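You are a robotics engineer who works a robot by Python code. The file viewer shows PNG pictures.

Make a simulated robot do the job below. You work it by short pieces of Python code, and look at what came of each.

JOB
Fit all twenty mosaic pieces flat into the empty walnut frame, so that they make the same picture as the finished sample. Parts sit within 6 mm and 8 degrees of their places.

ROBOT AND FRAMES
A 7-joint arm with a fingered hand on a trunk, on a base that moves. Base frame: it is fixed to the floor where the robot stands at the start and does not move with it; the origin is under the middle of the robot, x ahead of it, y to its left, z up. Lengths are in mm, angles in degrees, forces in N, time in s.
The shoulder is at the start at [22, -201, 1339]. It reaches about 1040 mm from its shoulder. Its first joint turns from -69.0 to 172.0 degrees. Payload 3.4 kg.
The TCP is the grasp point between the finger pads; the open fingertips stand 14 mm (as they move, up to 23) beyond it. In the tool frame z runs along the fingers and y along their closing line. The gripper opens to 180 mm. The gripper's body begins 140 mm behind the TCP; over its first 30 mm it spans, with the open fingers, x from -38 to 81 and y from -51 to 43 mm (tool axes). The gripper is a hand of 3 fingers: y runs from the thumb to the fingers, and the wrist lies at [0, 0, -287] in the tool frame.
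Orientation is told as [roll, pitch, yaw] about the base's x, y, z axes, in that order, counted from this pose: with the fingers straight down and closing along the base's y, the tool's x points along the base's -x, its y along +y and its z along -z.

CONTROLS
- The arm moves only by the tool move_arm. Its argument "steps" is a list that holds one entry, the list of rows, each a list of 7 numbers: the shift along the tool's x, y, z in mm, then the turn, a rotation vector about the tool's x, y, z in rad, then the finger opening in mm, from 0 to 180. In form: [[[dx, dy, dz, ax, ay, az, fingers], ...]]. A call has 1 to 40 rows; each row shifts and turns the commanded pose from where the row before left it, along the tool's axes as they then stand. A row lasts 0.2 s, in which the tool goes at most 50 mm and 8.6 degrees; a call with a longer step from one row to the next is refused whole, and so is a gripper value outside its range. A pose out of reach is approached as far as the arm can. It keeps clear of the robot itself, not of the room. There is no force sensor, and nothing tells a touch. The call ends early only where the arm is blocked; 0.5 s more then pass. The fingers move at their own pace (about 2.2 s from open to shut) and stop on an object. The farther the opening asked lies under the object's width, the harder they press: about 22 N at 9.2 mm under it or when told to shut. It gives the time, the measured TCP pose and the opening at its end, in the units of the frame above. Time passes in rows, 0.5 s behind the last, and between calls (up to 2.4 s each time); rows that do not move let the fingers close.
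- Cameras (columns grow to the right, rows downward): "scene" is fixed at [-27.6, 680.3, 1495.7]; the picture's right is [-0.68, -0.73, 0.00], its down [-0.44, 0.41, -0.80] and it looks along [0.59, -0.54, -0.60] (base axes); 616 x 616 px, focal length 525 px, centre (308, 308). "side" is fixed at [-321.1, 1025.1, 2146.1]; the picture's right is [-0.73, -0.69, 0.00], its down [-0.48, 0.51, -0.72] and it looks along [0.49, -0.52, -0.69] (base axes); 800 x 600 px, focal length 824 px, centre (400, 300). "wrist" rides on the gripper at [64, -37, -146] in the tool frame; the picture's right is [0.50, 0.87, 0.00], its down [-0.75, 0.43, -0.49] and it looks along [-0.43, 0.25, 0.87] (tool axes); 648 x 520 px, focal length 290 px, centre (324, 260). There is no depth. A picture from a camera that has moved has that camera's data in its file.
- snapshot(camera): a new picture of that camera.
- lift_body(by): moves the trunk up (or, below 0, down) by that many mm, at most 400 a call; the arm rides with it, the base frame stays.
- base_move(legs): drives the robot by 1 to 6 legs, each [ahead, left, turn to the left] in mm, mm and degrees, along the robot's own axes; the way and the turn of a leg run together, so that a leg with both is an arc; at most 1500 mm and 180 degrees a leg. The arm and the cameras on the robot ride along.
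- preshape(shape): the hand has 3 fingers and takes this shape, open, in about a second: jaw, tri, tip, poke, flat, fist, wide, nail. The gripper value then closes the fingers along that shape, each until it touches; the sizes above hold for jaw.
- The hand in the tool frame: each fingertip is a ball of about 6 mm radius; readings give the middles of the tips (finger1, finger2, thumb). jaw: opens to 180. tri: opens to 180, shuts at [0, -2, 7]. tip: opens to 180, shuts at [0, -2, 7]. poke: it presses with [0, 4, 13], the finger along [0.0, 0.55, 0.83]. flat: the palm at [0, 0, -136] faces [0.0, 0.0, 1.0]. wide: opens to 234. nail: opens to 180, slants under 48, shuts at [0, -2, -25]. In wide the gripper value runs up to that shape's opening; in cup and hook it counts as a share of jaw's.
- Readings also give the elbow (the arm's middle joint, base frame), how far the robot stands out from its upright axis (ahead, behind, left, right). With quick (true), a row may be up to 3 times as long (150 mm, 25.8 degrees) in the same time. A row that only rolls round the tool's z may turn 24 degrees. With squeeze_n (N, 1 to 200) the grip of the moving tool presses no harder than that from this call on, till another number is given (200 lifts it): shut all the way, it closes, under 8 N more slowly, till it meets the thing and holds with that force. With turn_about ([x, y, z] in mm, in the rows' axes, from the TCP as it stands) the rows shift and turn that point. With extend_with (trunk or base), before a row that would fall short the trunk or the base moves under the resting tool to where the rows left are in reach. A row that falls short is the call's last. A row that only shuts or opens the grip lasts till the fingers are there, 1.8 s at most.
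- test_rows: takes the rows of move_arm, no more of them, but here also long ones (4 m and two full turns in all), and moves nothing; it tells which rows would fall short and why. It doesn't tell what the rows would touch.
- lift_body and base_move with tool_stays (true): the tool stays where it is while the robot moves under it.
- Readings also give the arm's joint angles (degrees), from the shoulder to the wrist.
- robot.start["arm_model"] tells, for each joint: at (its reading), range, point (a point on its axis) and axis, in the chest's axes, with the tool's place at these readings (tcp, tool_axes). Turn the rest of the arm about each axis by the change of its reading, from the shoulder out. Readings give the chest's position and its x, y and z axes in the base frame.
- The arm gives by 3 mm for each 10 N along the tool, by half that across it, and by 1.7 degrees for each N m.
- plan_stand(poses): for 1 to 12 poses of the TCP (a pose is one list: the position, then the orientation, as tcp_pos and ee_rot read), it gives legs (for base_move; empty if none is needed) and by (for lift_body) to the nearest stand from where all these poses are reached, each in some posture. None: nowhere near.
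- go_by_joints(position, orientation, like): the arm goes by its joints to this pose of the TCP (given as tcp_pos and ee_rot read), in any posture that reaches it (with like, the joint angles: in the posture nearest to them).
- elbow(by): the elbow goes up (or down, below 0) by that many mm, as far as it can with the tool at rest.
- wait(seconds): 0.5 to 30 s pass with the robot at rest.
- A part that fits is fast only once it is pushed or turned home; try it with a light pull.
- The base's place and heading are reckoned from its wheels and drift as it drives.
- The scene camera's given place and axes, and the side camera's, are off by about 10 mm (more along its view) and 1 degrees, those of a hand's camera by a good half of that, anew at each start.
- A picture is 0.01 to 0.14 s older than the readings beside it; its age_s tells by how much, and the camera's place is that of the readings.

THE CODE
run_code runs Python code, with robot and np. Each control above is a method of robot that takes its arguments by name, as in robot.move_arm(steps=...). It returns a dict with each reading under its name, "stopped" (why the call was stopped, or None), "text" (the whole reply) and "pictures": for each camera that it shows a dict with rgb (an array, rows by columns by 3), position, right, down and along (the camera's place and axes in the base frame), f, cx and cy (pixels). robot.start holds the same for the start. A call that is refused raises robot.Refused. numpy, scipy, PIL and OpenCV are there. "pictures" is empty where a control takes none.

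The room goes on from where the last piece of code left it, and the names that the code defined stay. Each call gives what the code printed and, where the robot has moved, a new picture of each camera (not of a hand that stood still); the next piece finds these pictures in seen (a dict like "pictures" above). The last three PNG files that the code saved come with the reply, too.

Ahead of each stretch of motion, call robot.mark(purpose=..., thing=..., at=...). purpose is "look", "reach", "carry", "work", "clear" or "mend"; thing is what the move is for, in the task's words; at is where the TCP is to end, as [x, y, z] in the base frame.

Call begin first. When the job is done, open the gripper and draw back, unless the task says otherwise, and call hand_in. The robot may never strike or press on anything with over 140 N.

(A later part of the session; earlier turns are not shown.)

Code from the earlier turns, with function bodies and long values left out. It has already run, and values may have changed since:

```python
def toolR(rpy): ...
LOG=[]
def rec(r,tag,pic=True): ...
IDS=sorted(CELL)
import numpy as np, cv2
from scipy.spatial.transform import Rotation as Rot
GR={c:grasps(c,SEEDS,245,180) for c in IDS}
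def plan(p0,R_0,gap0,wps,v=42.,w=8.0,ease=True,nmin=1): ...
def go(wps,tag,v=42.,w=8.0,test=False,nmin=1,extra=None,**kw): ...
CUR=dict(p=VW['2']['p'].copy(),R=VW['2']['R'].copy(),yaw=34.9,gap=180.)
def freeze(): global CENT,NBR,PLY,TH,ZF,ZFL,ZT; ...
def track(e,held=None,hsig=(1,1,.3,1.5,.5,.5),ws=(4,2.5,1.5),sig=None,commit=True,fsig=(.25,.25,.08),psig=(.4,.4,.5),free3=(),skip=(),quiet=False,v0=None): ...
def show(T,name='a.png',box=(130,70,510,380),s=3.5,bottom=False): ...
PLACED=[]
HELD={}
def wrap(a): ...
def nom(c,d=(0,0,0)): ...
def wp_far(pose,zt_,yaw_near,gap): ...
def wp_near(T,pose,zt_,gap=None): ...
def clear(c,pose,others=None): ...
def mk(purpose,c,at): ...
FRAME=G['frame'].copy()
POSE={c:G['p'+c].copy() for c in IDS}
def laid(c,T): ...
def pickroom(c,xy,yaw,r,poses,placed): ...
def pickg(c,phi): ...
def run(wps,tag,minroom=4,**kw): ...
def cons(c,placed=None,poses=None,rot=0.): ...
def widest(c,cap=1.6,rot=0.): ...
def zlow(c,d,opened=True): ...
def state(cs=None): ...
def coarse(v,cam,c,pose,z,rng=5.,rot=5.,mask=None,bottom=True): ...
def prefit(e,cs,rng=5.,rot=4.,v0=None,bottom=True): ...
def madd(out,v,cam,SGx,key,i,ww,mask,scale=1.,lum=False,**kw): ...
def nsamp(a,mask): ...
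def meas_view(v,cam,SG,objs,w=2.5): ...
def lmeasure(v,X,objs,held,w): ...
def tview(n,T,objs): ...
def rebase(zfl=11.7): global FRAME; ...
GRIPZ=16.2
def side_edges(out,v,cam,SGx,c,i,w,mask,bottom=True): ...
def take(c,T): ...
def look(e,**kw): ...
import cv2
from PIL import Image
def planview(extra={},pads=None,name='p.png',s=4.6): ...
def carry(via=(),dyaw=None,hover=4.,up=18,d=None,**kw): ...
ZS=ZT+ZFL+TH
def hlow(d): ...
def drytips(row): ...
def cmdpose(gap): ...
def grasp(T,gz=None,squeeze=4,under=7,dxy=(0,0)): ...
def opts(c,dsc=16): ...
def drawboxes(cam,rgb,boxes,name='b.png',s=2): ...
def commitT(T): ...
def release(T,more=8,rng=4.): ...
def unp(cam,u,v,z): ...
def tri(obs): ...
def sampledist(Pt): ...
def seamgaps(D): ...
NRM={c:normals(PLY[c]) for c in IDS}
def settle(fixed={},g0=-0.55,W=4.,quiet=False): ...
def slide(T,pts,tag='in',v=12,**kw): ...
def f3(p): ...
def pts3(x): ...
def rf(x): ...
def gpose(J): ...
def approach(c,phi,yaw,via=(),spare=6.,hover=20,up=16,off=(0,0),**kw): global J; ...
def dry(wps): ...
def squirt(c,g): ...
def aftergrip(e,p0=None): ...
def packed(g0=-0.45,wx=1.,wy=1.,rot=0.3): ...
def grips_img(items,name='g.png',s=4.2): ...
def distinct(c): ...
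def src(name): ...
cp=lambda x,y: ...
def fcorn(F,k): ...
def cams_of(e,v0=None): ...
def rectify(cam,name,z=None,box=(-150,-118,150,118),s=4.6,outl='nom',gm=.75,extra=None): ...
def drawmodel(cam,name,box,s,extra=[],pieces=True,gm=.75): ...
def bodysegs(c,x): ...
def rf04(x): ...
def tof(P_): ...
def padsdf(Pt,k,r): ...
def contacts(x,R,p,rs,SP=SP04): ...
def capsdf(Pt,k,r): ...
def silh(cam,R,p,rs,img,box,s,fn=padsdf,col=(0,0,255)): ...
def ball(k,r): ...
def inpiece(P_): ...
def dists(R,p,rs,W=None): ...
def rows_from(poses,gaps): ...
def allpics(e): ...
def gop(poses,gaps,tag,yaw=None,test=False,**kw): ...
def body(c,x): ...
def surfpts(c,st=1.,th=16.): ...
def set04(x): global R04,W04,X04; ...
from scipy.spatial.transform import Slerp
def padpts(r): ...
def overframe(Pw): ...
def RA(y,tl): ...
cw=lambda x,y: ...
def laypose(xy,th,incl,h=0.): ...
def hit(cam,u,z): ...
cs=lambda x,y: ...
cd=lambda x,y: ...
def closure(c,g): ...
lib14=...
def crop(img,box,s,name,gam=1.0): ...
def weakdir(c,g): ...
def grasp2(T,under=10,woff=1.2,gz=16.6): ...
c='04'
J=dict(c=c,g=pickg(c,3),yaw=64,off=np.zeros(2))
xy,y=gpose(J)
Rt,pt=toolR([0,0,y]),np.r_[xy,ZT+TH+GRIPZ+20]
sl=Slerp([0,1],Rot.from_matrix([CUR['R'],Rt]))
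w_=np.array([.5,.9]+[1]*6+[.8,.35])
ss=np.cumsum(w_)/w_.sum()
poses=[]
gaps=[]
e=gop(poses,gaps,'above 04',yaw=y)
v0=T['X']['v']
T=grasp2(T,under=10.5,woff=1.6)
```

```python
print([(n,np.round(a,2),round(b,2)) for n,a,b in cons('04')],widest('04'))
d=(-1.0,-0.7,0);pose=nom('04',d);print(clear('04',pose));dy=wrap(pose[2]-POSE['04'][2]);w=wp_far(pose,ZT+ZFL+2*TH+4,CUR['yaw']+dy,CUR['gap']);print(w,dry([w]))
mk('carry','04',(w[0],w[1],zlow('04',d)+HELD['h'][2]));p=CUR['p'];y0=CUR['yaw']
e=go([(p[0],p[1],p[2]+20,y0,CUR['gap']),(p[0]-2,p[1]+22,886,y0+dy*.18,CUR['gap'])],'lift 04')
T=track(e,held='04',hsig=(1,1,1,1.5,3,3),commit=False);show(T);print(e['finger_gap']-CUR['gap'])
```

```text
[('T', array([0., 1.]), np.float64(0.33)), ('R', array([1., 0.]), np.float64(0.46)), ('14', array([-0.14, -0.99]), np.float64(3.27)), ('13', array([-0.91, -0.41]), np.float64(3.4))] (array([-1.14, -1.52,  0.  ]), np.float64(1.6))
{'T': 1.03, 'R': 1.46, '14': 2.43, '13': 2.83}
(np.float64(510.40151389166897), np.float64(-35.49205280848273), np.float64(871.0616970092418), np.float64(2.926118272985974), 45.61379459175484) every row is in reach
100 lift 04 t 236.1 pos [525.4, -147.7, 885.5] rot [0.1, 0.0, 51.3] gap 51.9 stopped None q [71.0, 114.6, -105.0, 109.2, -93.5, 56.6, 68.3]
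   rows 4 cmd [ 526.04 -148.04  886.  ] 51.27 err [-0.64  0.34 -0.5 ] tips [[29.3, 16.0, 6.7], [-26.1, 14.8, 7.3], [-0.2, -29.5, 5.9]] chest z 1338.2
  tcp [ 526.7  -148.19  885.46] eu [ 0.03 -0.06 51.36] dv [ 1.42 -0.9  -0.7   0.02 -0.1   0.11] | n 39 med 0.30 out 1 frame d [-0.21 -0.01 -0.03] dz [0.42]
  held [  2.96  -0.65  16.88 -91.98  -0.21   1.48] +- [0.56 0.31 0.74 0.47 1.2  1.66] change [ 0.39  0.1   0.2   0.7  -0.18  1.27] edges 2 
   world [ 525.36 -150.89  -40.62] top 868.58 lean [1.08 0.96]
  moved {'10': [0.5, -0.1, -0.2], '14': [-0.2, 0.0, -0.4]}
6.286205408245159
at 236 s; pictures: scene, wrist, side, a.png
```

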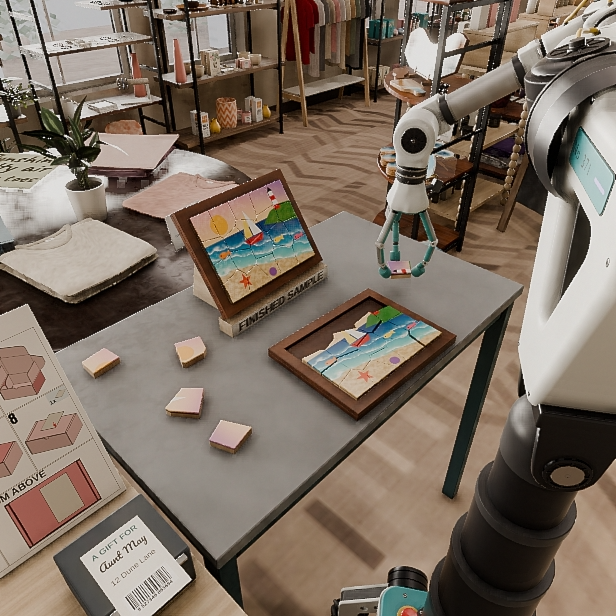

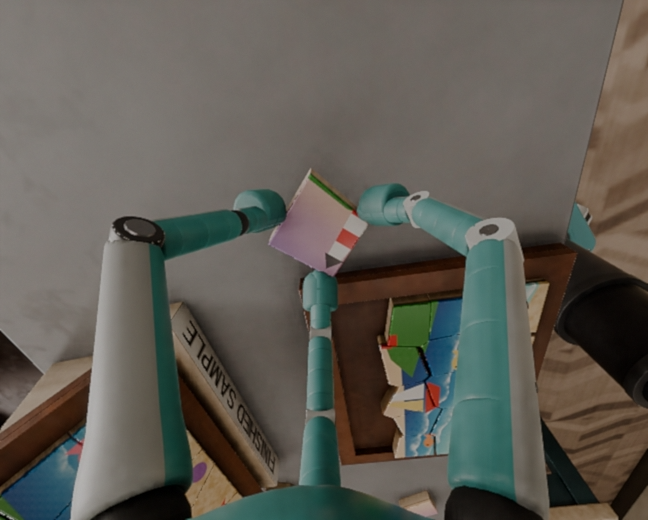

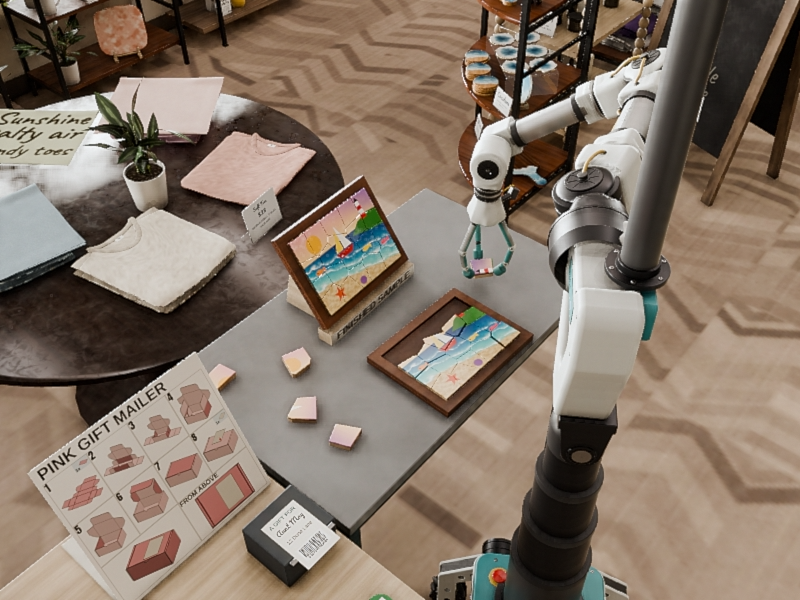

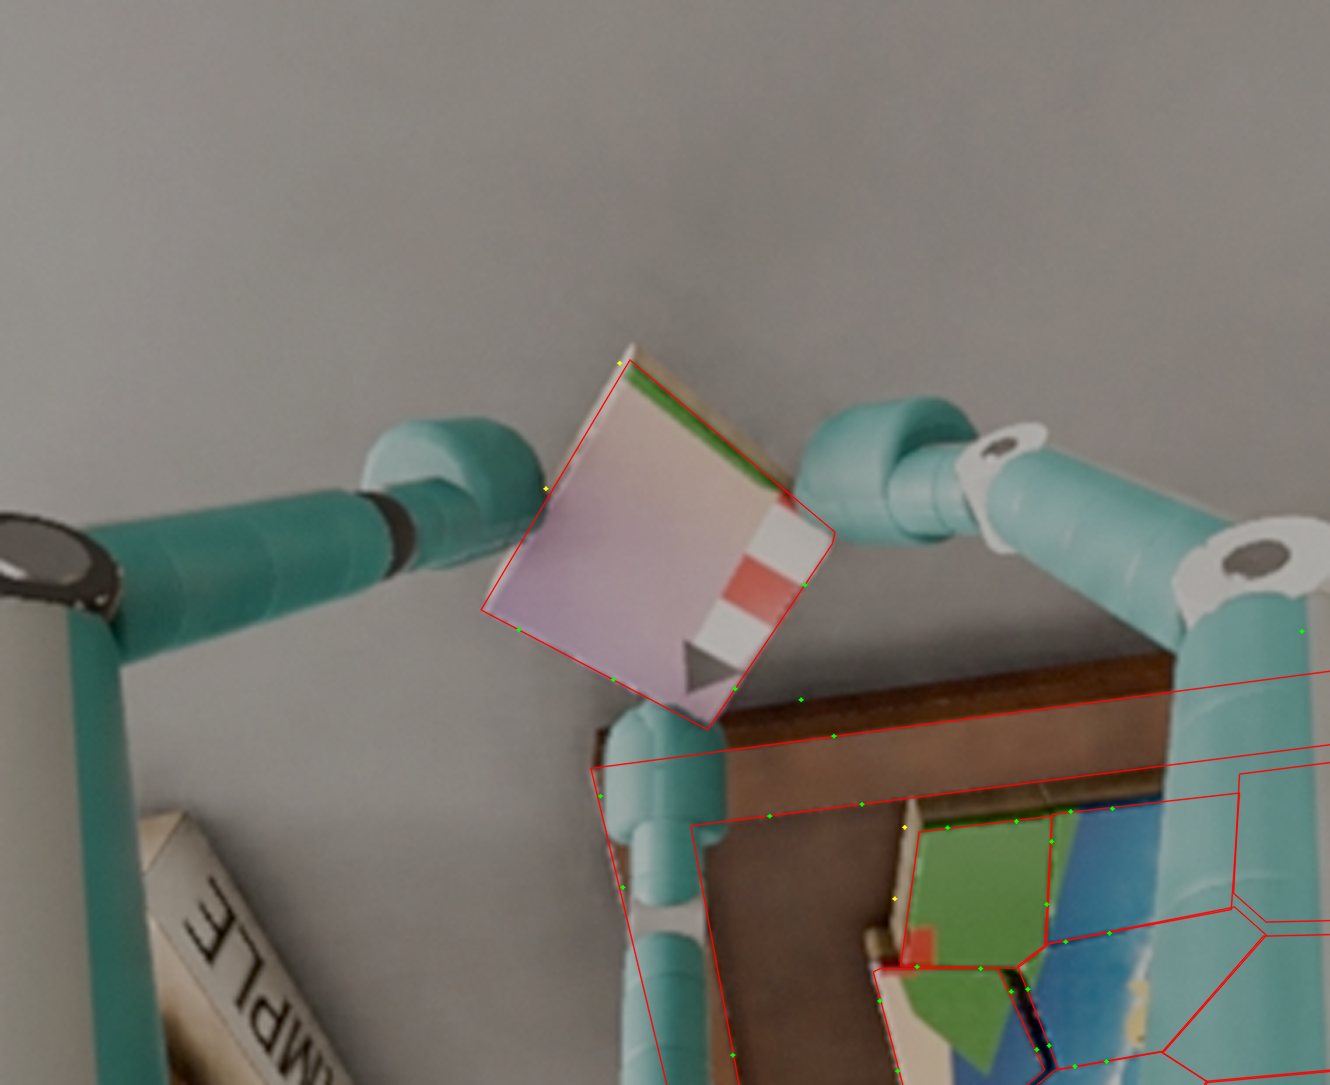

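```python
d=(-1.2,-1.2,0);J['din']=np.array(d,float);pose=nom('04',d);w=wp_far(pose,ZT+ZFL+2*TH+4.5,3,CUR['gap']);p=CUR['p'];y0=CUR['yaw']
mid=p[:2]+(np.array(w[:2])-p[:2])*.68
e=run([(*mid,888,y0+(w[3]-y0)*.68,CUR['gap']),w],'hover 04');T=look(e);show(T);print(e['finger_gap']-CUR['gap'])
```

```text
101 hover 04 t 238.3 pos [508.4, -34.9, 871.9] rot [-0.1, 0.1, 2.7] gap 50.8 stopped None q [71.3, 103.1, -103.9, 118.2, -103.0, 59.7, 140.3]
   rows 8 cmd [509.9  -35.29 871.56] 2.93 err [-1.5   0.39  0.34] tips [[27.6, 16.3, 7.1], [-26.8, 14.5, 7.4], [-0.1, -30.7, 6.9]] chest z 1338.2
  tcp [510.56 -34.91 871.41] eu [-0.09  0.    2.87] dv [ 1.95 -0.14  0.01  0.01 -0.12  0.17] | n 58 med 0.40 out 1 frame d [ 0.15 -0.39  0.04] dz [0.23]
  held [  2.47  -0.41  16.7  -92.21   0.05   0.84] +- [0.22 0.22 0.29 0.27 0.52 0.52] change [-0.11  0.34  0.03  0.47  0.08  0.62] edges 3 
   world [508.12 -35.47 -89.33] top 854.71 lean [0.84 0.18]
  moved {'10': [0.8, -0.3, -0.3], '13': [0.5, -0.0, -0.5], '14': [-0.4, 0.4, -0.3], '23': [-0.4, 0.4, -0.1], '24': [-0.0, 0.4, -0.0], '32': [-0.7, 0.4, 0.0]}
  dev [-2.24 -0.66  0.37] gaps {'T': 0.83, 'R': 2.51, '14': 2.91, '13': 1.82} bottom over floor 18.3
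5.186205408245158
at 238 s; pictures: scene, wrist, side, a.png
```

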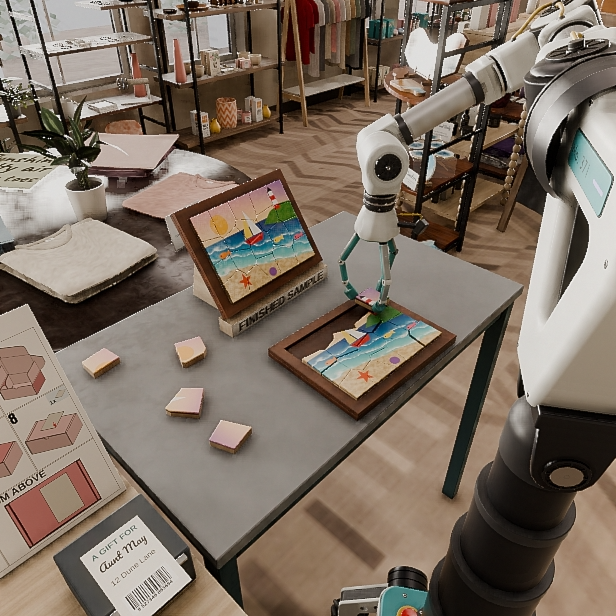

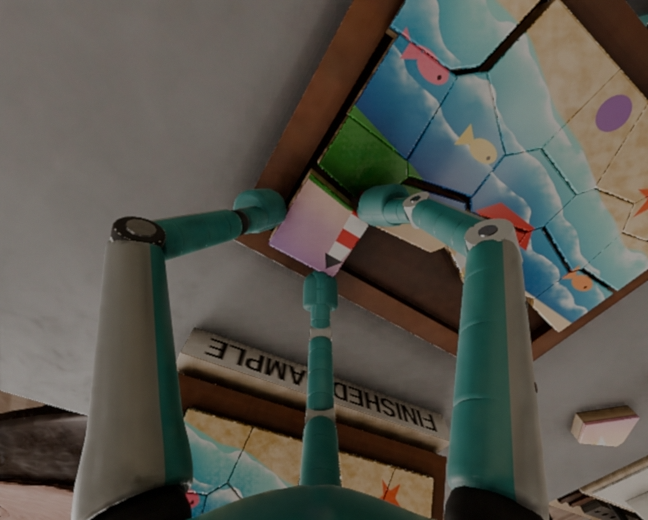

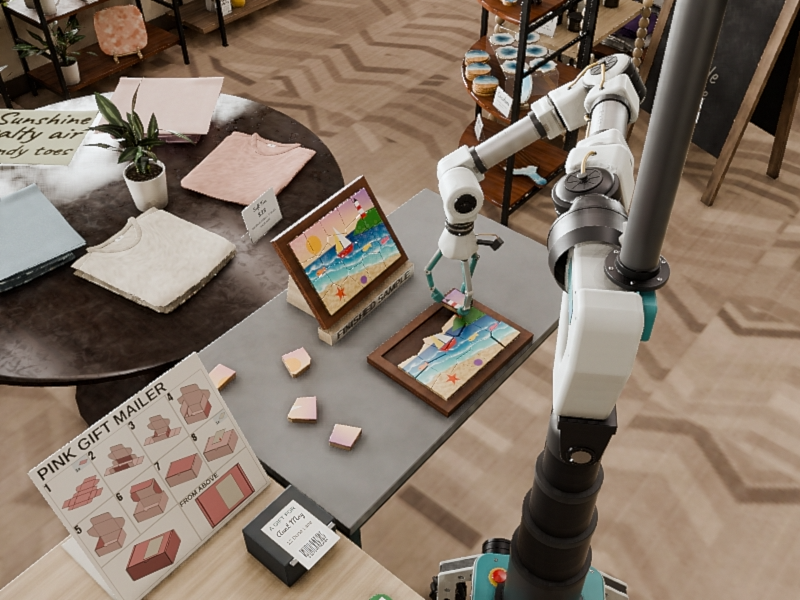

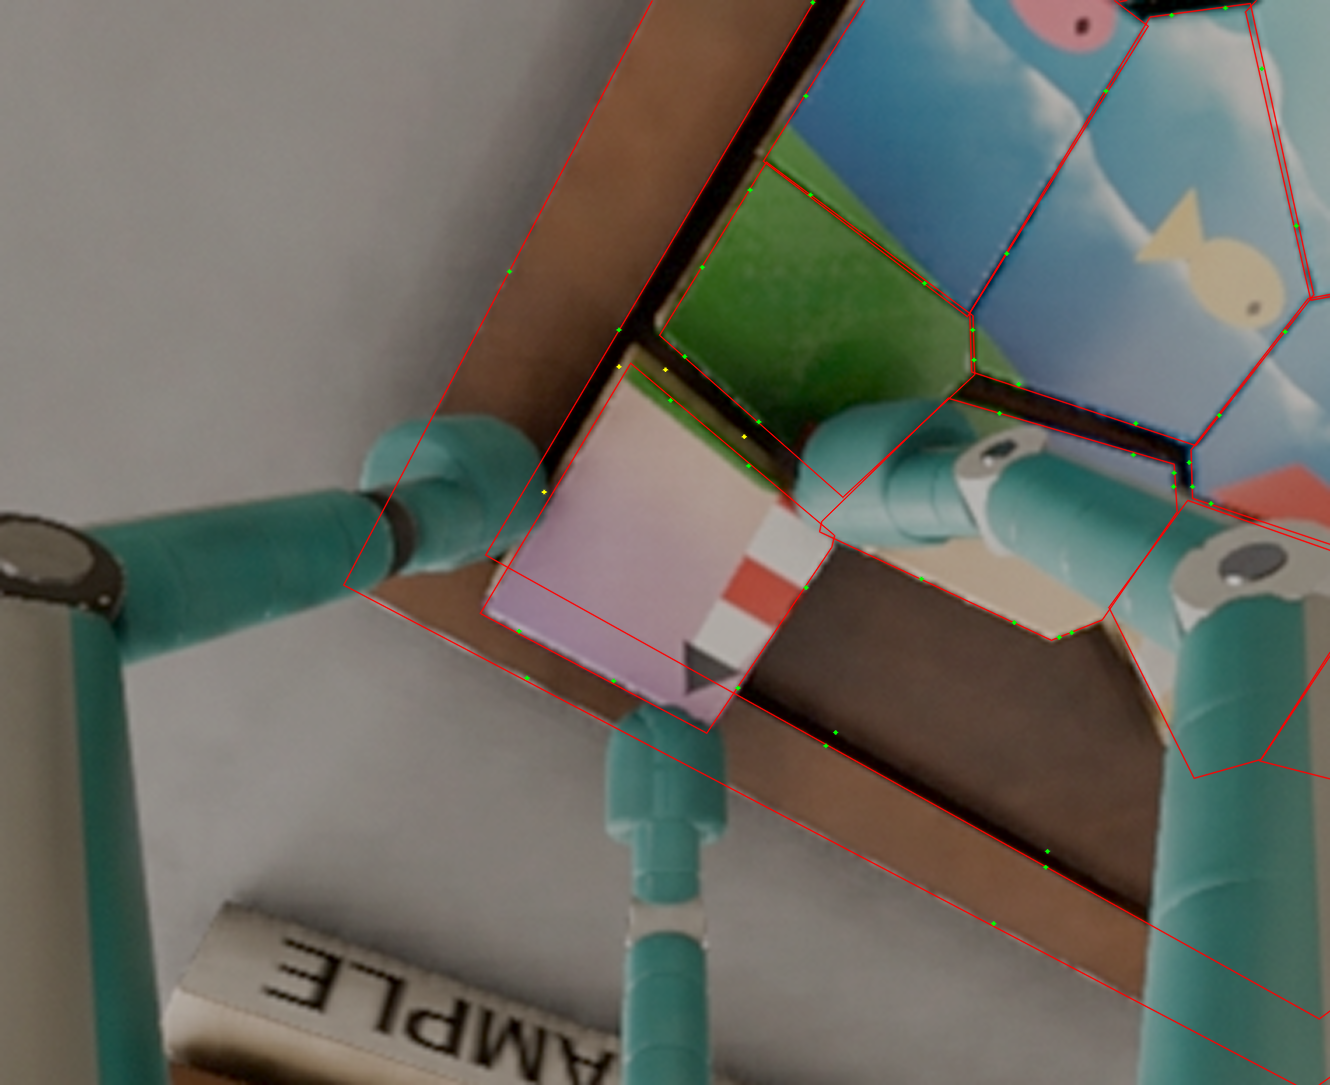

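```python
dh=(-0.5,-1.9,0);h=hlow(dh)+0.7;print(h,clear('04',nom('04',dh)))
T=slide(T,[((-0.9,-1.5,0),15.5),(dh,h)]);show(T);print(LOG[-1]['finger_gap']-CUR['gap'])
```

```text
9.299254254853235 {'T': 2.23, 'R': 0.96, '14': 2.04, '13': 3.36}
102 in 04 t 239.4 pos [508.2, -37.6, 862.6] rot [-0.1, 0.1, 2.8] gap 50.8 stopped None q [70.6, 102.6, -104.8, 117.4, -103.4, 58.1, 140.2]
   rows 3 tips [[27.8, 16.6, 7.3], [-26.8, 14.5, 7.4], [0.4, -29.5, 7.4]]
  settled {'20': [0.3, -0.0, -0.4], '10': [0.4, 0.0, 0.0]}
  tcp [509.91 -37.58 862.5 ] eu [-0.12  0.05  2.9 ] dv [ 1.26 -0.56 -0.33 -0.04 -0.14  0.07] | n 52 med 0.28 out 0 frame d [-0.05 -0.14  0.01] dz [0.24]
  held [  2.3   -0.12  16.76 -92.42  -0.1    0.98] +- [0.25 0.21 0.29 0.29 0.51 0.52] change [-0.18  0.3   0.09 -0.22 -0.11  0.45] edges 4 
   world [507.6  -37.85 -89.53] top 845.74 lean [1.03 0.07]
  moved {'20': [0.4, 0.1, 0.2], '22': [-0.3, 0.4, -0.0]}
  dev [ 0.01 -1.15  0.17] gaps {'T': 1.41, 'R': 0.36, '14': 2.57, '13': 4.07} bottom over floor 9.3
  settled {'22': [0.5, 0.1, -0.0]}
5.186205408245158
at 239 s; pictures: scene, wrist, side, a.png
```

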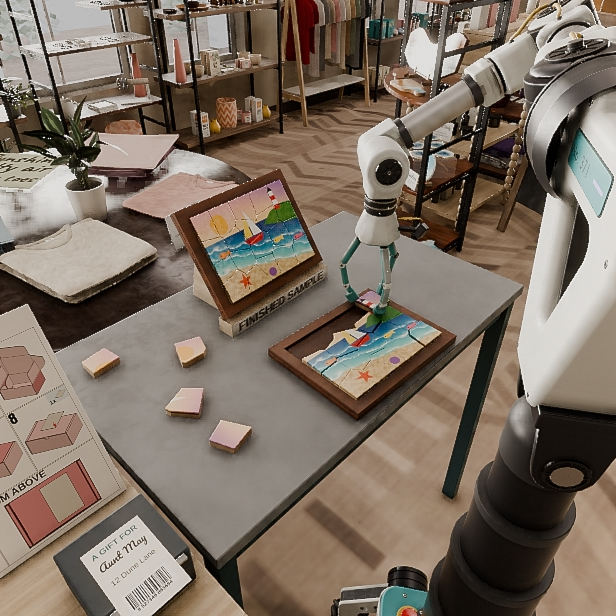

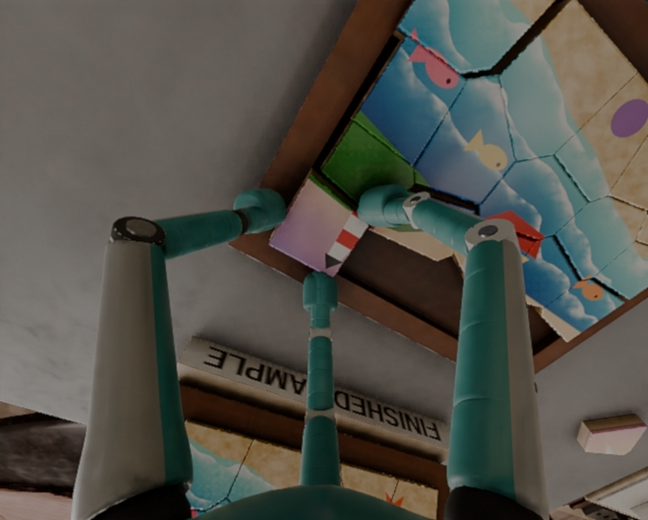

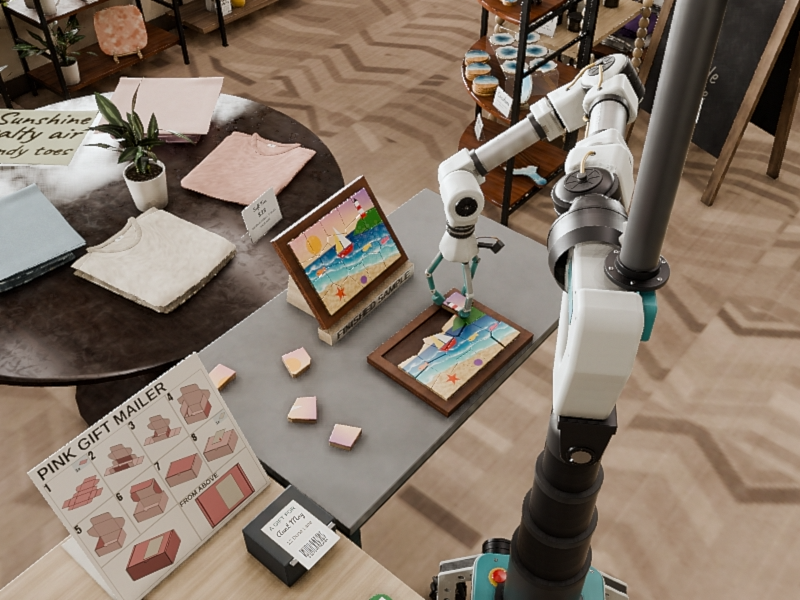

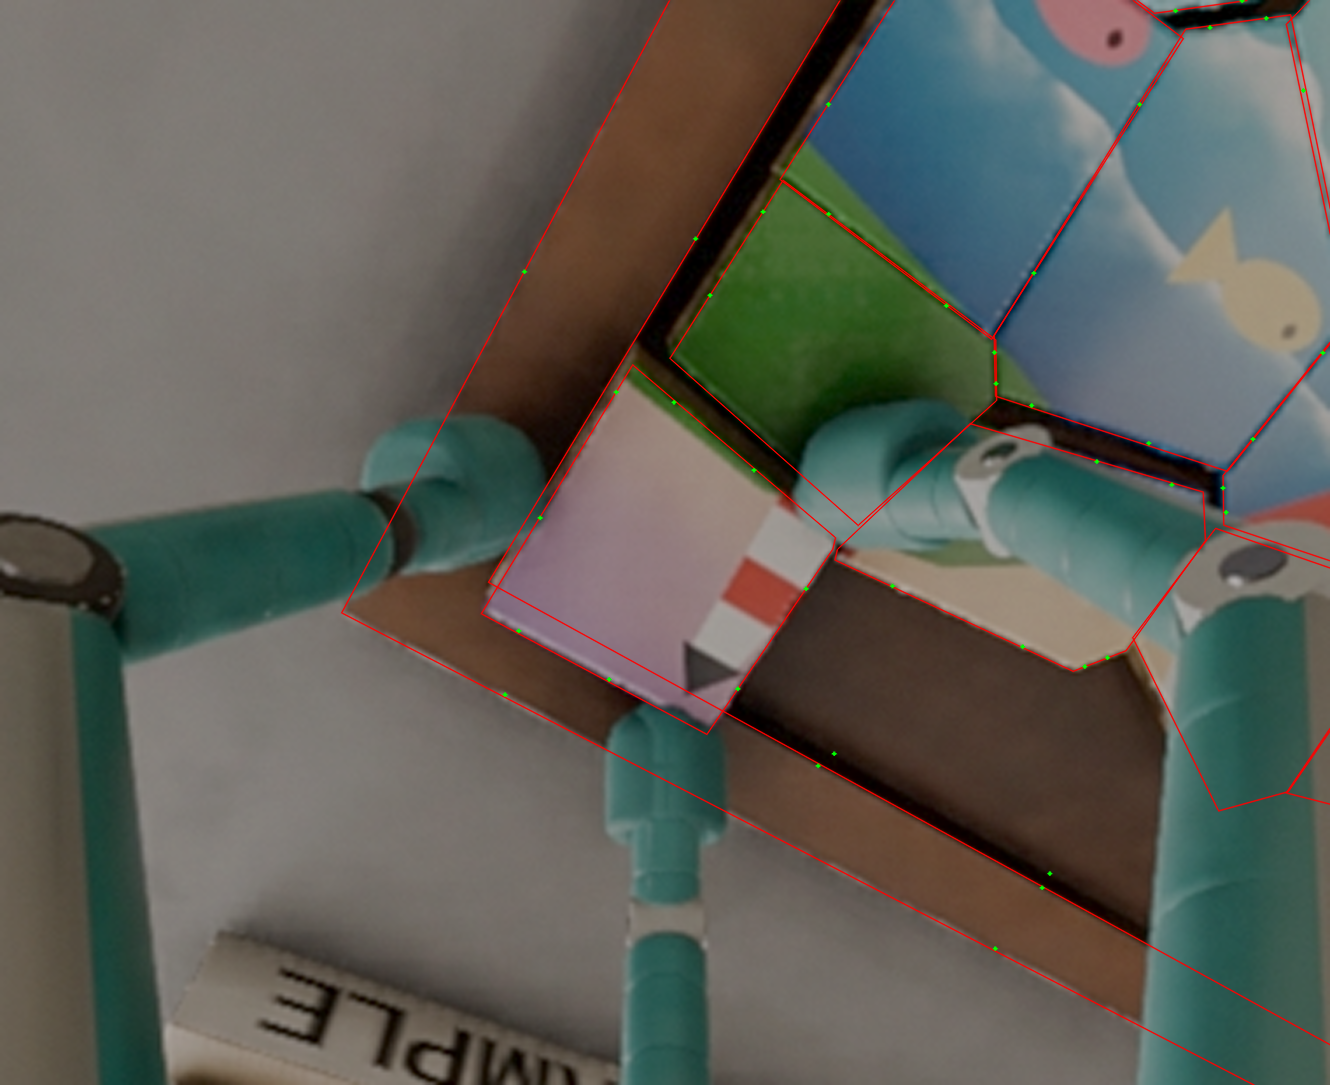

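```python
lib14+='''
def release2(T,d=None,h=None,more=8,rng=4.):
    """a last small step to dev d, then open, in one go"""
    c=J['c'];g_=CUR['gap'];go_=2*(J['g']['r']-6)+more-4
    if d is None: return release(T,more,rng)
    w=wp_near(T,nom(c,d),T['hz'] if h is None else ZS+h);rows,p,R,Q=plan(CUR['p'],CUR['R'],g_,[w],v=12,ease=False)
    mk('clear',c,p);r=robot.move_arm(steps=[rows+[[0,0,0,0,0,0,float(g_)],[0,0,0,0,0,0,float(go_)]]]);e=rec(r,'open '+c);CUR.update(p=p,R=R,yaw=w[3],gap=go_);e['cmd']=dict(CUR)
    T=dict(T,hw=nom(c,d));laid(c,T);HELD.pop('c',None);v0=T['X']['v']
    T=track(e,skip=[c],quiet=True,commit=False,ws=(2.5,1.5),v0=v0);v0=T['X']['v'];prefit(e,[c],rng,4,v0)
    T=track(e,sig={c:(1,1,1.5)},ws=(2,1.5),v0=v0);state([c]);return T
'''
open('lib14.py','w').write(lib14);exec(lib14)
import dis;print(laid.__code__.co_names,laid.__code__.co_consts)
T=release2(T,(-0.5,-2.0,0));settle();show(T)
```

```text
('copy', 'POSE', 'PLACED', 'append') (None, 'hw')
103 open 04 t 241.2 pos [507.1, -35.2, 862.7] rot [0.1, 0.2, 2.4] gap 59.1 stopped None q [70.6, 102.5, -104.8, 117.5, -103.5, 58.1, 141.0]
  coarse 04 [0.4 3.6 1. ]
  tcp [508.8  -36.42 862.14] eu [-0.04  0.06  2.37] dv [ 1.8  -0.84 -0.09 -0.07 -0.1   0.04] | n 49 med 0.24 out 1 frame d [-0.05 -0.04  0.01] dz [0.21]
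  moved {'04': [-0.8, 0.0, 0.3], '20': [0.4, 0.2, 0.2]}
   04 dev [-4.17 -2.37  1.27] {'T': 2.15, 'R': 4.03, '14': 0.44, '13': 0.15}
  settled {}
at 241 s; pictures: scene, wrist, side, a.png
```

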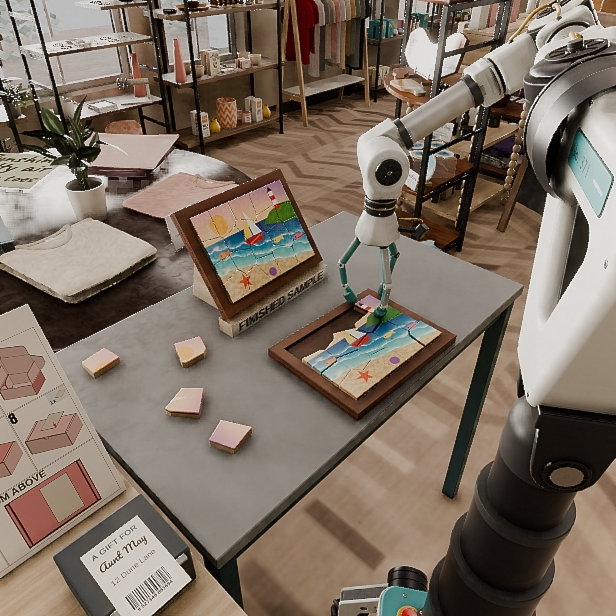

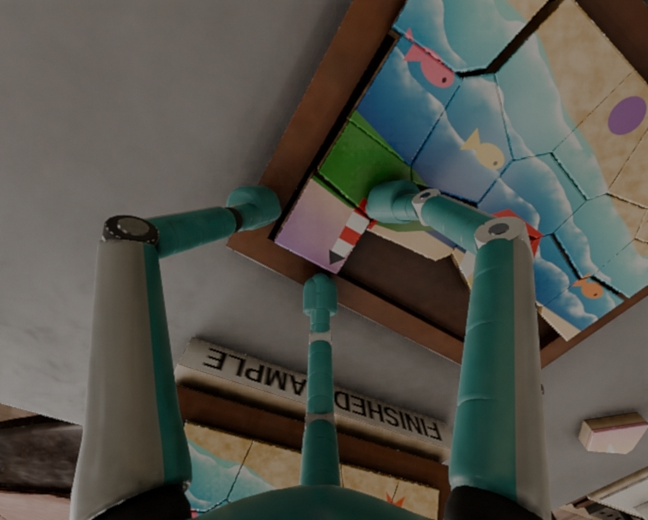

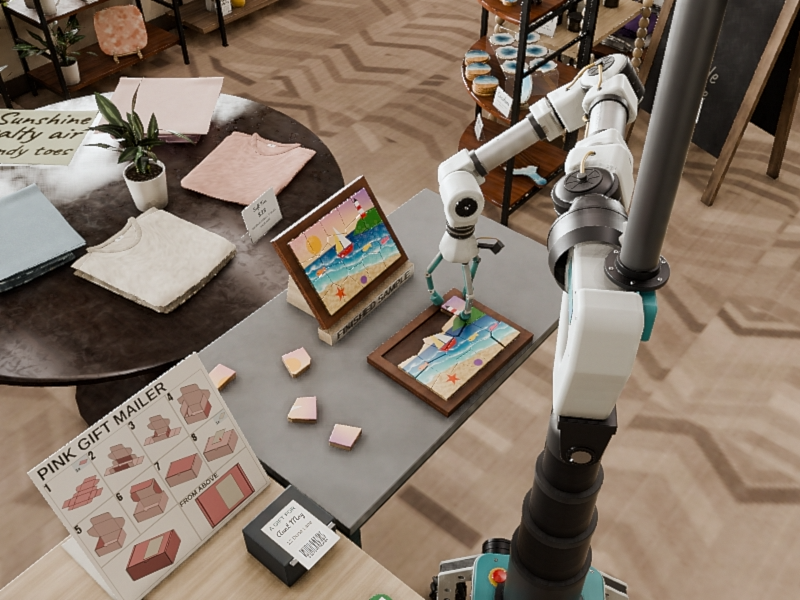

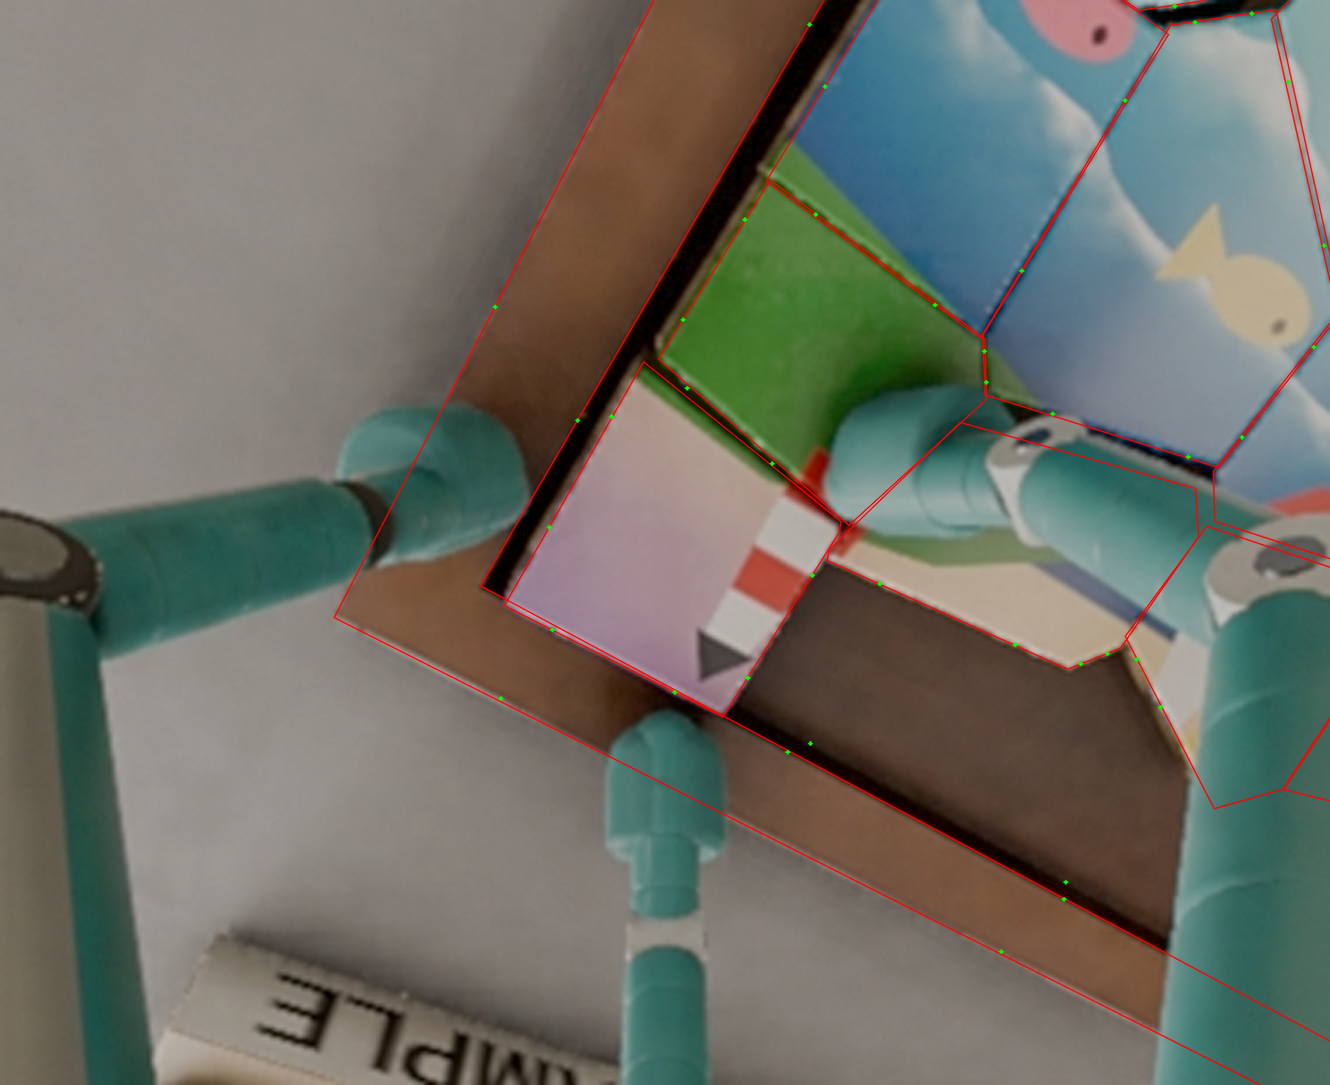

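```python
sh=np.array([-1.5,0.6,0]);FRAME[:]+=sh
for c in PLACED: POSE[c]=POSE[c]+sh
print(FRAME,PLACED);state()
for c in ['03','02','01','00']: print(c,POSE[c],'turn',wrap(nom(c)[2]-POSE[c][2]));opts(c)
print([(n,np.round(a,2),round(b,2)) for n,a,b in cons('03')])
planview({'03':nom('03')})
```

```text
[440.21  62.05 -89.7 ] ['34', '33', '32', '31', '30', '24', '23', '22', '21', '20', '14', '13', '12', '11', '10', '04']
   34 dev [ 0.22 -0.88  0.11] {'23': 2.41, '24': -0.06, 'R': 0.19, 'B': -0.6, '33': 5.35}
   33 dev [-4.65 -1.    0.01] {'22': -0.56, '23': -0.55, '34': 5.35, 'B': -0.67, '32': -0.55}
   32 dev [-3.54 -0.76  0.01] {'21': -0.55, '22': -0.08, '33': -0.55, 'B': -0.43, '31': -0.55}
   31 dev [-2.34 -0.74  0.01] {'21': 0.29, '32': -0.55, 'B': -0.41, '30': -0.56}
   30 dev [-1.16 -0.7   0.01] {'20': -0.42, '21': -0.55, '31': -0.56, 'B': -0.37, 'L': -0.71}
   24 dev [-5.52 -1.76 -0.36] {'14': -0.51, 'R': 5.84, '34': -0.06, '23': -0.55}
   23 dev [-4.49 -2.36  0.01] {'13': 4.46, '14': -0.48, '24': -0.55, '34': 2.41, '33': -0.55, '22': -0.56}
   22 dev [-3.46 -1.41  0.02] {'12': 1.35, '13': 2.66, '23': -0.56, '33': -0.56, '32': -0.08, '21': -0.57, '11': 0.48}
   21 dev [-2.36 -1.01 -0.  ] {'10': -0.01, '11': 1.91, '22': -0.57, '32': -0.55, '31': 0.29, '30': -0.55, '20': -0.57}
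   20 dev [-1.18 -1.71  0.01] {'10': 1.9, '21': -0.57, '30': -0.42, 'L': -0.72}
   14 dev [-5.6  -2.65 -0.67] {'04': 0.52, 'R': 5.9, '24': -0.51, '23': -0.48, '13': -0.08}
   13 dev [-4.29  2.26  1.24] {'04': 0.57, '14': -0.08, '23': 4.46, '22': 2.66, '12': -0.51}
   12 dev [-3.01 -0.37 -0.24] {'13': -0.51, '22': 1.35, '11': -0.55}
   11 dev [-2.13  0.39 -0.12] {'12': -0.55, '22': 0.48, '21': 1.91, '10': -0.48}
   10 dev [-1.16 -0.36 -0.  ] {'11': -0.48, '21': -0.01, '20': 1.9, 'L': -0.7}
   04 dev [-3.9  -2.25  1.59] {'T': 1.89, 'R': 3.61, '14': 0.52, '13': 0.57}
03 [443.29 383.54  23.87] turn -113.56715666051552
phi  63 r 33.0 mg 6.4 off [27. 10. 28.] sc 36 drop [ 9.1 -4.8  2.5] | 57->-57 (thumb 297) room 34 02; 177->63 (thumb 57) room 33 02; 297->183 (thumb 177) room 33 02; 
phi  29 r 33.4 mg 3.1 off [25. 24.  6.] sc 42 drop [9.1 2.5 8.8] | 23->-91 (thumb 263) room 42 02; 143->29 (thumb 23) room 42 02; 263->149 (thumb 143) room 42 02; 
phi  67 r 33.1 mg 5.5 off [23. 14. 32.] sc 44 drop [ 9.1 -4.8  2.5] | 61->-53 (thumb 301) room 31 02; 181->67 (thumb 61) room 31 02; 301->187 (thumb 181) room 31 02; 
phi  59 r 33.0 mg 3.9 off [31.  6. 24.] sc 47 drop [ 9.1 -4.8  2.6] | 53->-61 (thumb 293) room 36 02; 173->59 (thumb 53) room 36 02; 293->179 (thumb 173) room 36 02; 
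02 [552.79 394.63 137.4 ] turn 132.904696710586
phi 108 r 32.1 mg 10.8 off [18. 19.  5.] sc 20 drop [9.1 2.5 0.3] | 95->228 (thumb 222) room 51 03; 215->348 (thumb 342) room 51 03; 335->468 (thumb 102) room 51 03; 
phi 112 r 32.1 mg 12.6 off [22. 15.  1.] sc 24 drop [ 9.1  2.5 -4.8] | 99->232 (thumb 226) room 53 03; 219->352 (thumb 346) room 52 sample; 339->472 (thumb 106) room 53 03; 
phi 104 r 32.2 mg 9.0 off [14. 23.  9.] sc 26 drop [9.1 2.5 6.8] | 91->224 (thumb 218) room 48 03; 211->344 (thumb 338) room 48 03; 331->464 (thumb 98) room 48 03; 
phi 116 r 32.3 mg 14.4 off [26. 11.  3.] sc 30 drop [ 9.1  2.5 -4.8] | 103->236 (thumb 230) room 49 03; 223->356 (thumb 350) room 49 03; 343->476 (thumb 110) room 49 03; 
phi 100 r 32.5 mg 7.2 off [10. 27. 13.] sc 32 drop [9.1 2.5 8.6] | 87->220 (thumb 214) room 44 03; 207->340 (thumb 334) room 45 03; 327->460 (thumb 94) room 44 03; 
phi   0 r 32.6 mg 12.6 off [ 7. 30.  7.] sc 36 drop [ 9.1  2.5 -4.8] | 107->240 (thumb 234) room 45 03; 227->360 (thumb 354) room 45 03; 347->480 (thumb 114) room 45 03; 
01 [658.63 313.2  253.31] turn 16.997741025371795
phi  76 r 34.1 mg 4.0 off [14. 18.  8.] sc 30 drop [ 2.5  9.1 -4.8] | 59->76 (thumb 70) room 36 sample; 179->196 (thumb 190) room 36 sample; 299->316 (thumb 310) room 36 sample; 
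phi  80 r 34.1 mg 5.5 off [10. 22.  4.] sc 31 drop [2.5 9.1 1.1] | 63->80 (thumb 74) room 41 sample; 183->200 (thumb 194) room 41 sample; 303->320 (thumb 314) room 41 sample; 
phi  84 r 34.4 mg 6.9 off [ 6. 26.  0.] sc 33 drop [2.5 9.1 7.3] | 67->84 (thumb 78) room 37 sample; 187->204 (thumb 198) room 47 sample; 307->324 (thumb 318) room 47 sample; 
phi  72 r 34.2 mg 2.6 off [18. 14. 12.] sc 35 drop [ 2.5  9.1 -4.8] | 55->72 (thumb 66) room 31 sample; 175->192 (thumb 186) room 31 sample; 295->312 (thumb 306) room 31 sample; 
phi  29 r 36.6 mg 6.7 off [29. 29. 17.] sc 38 drop [2.5 9.1 2.5] | 12->29 (thumb 23) room 8 sample; 132->149 (thumb 143) room 8 sample; 252->269 (thumb 263) room 8 sample; 
phi  88 r 34.8 mg 6.3 off [ 2. 30.  4.] sc 41 drop [2.5 9.1 8.8] | 71->88 (thumb 82) room 32 sample; 191->208 (thumb 202) room 45 sample; 311->328 (thumb 322) room 45 sample; 
phi  25 r 36.7 mg 5.6 off [25. 33. 21.] sc 45 drop [1.5 9.1 2.5] | 8->25 (thumb 19) room 10 sample; 128->145 (thumb 139) room 10 sample; 248->265 (thumb 259) room 10 sample; 
00 [746.65 453.79 190.74] turn 79.56295117809998
phi  89 r 31.8 mg 9.0 off [ 1. 29. 29.] sc 33 drop [2.5 7.6 7.1] | 10->89 (thumb 83) room 77 sample; 130->209 (thumb 203) room 77 sample; 250->329 (thumb 323) room 64 sample; 
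phi  29 r 32.6 mg 10.0 off [31. 31.  7.] sc 37 drop [2.5 0.5 9.1] | 70->149 (thumb 143) room 72 sample; 190->269 (thumb 263) room 72 sample; 310->389 (thumb 23) room 51 sample; 
phi  85 r 31.9 mg 11.0 off [ 5. 25. 33.] sc 37 drop [2.5 8.6 5.8] | 6->85 (thumb 79) room 73 sample; 126->205 (thumb 199) room 73 sample; 246->325 (thumb 319) room 69 sample; 
phi  93 r 31.9 mg 7.0 off [ 3. 33. 25.] sc 41 drop [2.5 4.8 7.3] | 14->93 (thumb 87) room 81 sample; 134->213 (thumb 207) room 81 sample; 254->333 (thumb 327) room 60 sample; 
phi  33 r 32.7 mg 9.2 off [35. 27. 11.] sc 41 drop [2.5 1.7 9.1] | 74->153 (thumb 147) room 68 sample; 194->273 (thumb 267) room 68 sample; 314->393 (thumb 27) room 55 sample; 
phi  25 r 32.7 mg 7.5 off [27. 35.  3.] sc 42 drop [ 2.5 -2.   9.1] | 66->145 (thumb 139) room 76 sample; 186->265 (thumb 259) room 76 sample; 306->385 (thumb 19) room 47 sample; 
phi  81 r 32.1 mg 10.6 off [ 9. 21. 37.] sc 43 drop [2.5 9.1 3.3] | 2->81 (thumb 75) room 69 sample; 122->201 (thumb 195) room 69 sample; 242->321 (thumb 315) room 69 sample; 
phi  37 r 32.9 mg 7.6 off [39. 23. 15.] sc 47 drop [2.5 2.5 9.1] | 78->157 (thumb 151) room 64 sample; 198->277 (thumb 271) room 64 sample; 318->397 (thumb 31) room 60 sample; 
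phi  77 r 32.5 mg 8.7 off [13. 17. 41.] sc 48 drop [2.5 2.5 9.1] | 118->197 (thumb 191) room 66 sample; 238->317 (thumb 311) room 66 sample; 358->437 (thumb 71) room 66 sample; 
[('T', array([0., 1.]), np.float64(0.33)), ('04', array([1.  , 0.07]), np.float64(-4.22)), ('13', array([ 0.09, -1.  ]), np.float64(-2.82))]
at 241 s; pictures: p.png
```

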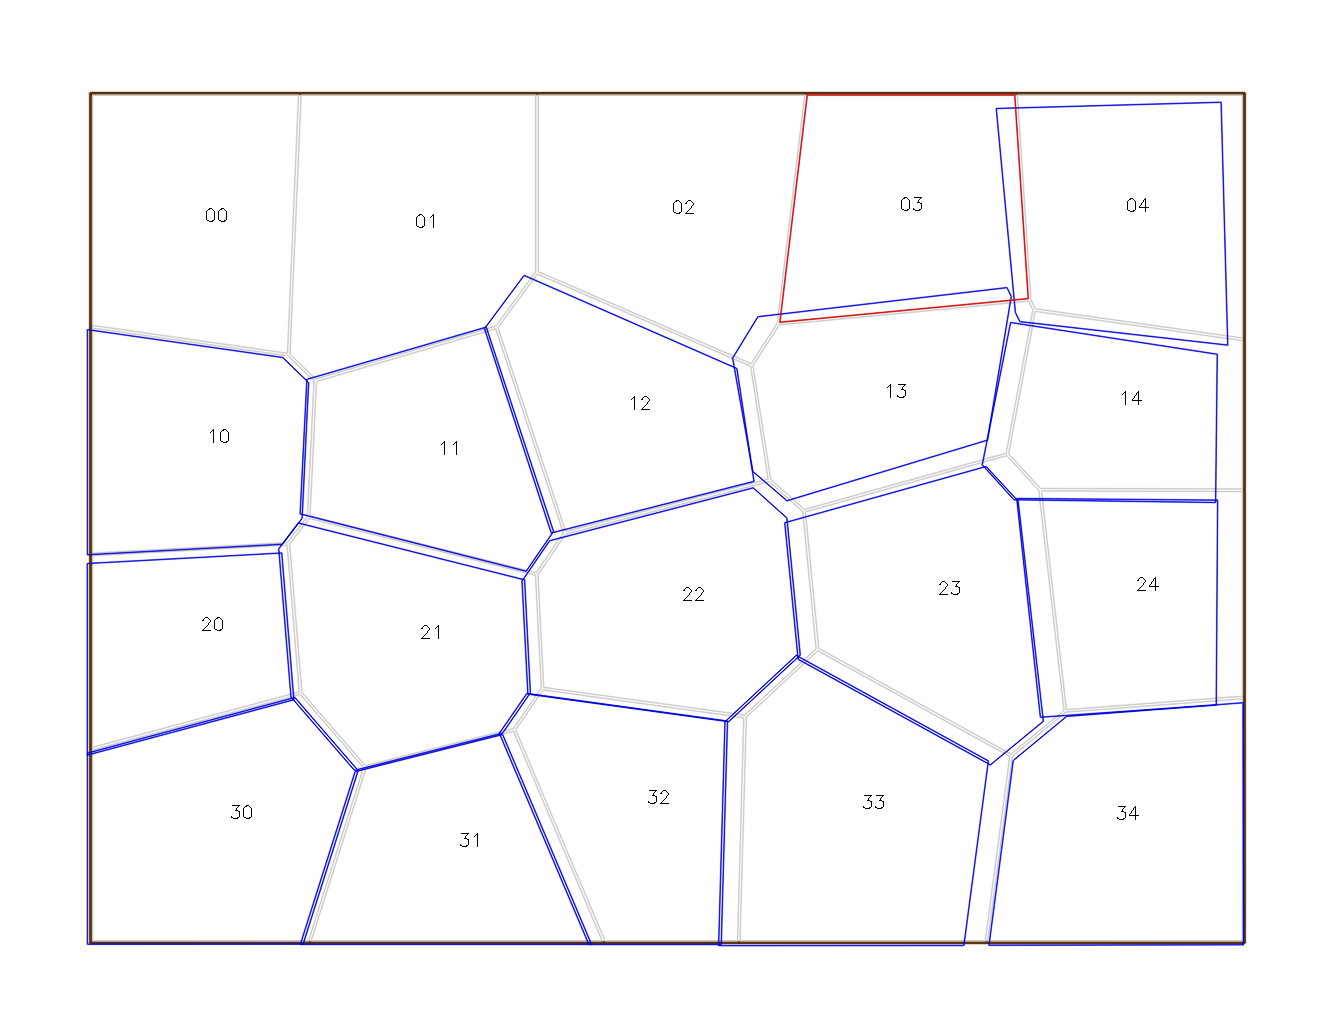

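```python
T=approach('03',63,177,spare=6.5);
if T: show(T)
```

```text
room (np.float64(33.28638577332642), '02') yaw 176.87065684479853 open 66.94607196041878
104 above 03 t 246.6 pos [444.9, 388.5, 859.8] rot [0.2, -0.3, 176.7] gap 66.6 stopped None q [78.9, 36.0, -104.0, 101.8, -103.9, 72.2, 17.3]
   rows 24 cmd [445.7  386.66 860.96] 176.87 err [-0.8   1.84 -1.16] tips [[34.1, 19.9, 7.5], [-34.6, 20.9, 7.6], [-0.2, -39.2, 6.6]] chest z 1339.4
  coarse 03 [0. 0. 0.]
  tcp [445.76 387.84 860.29] eu [  0.12  -0.17 176.7 ] dv [ 0.99 -0.28 -0.18  0.03 -0.06  0.02] | n 40 med 0.35 out 0 frame d [ 0.01  0.04 -0.08] dz [0.71]
  moved {'10': [0.6, -0.1, -0.4]}
at 247 s; pictures: scene, wrist, side, a.png
```

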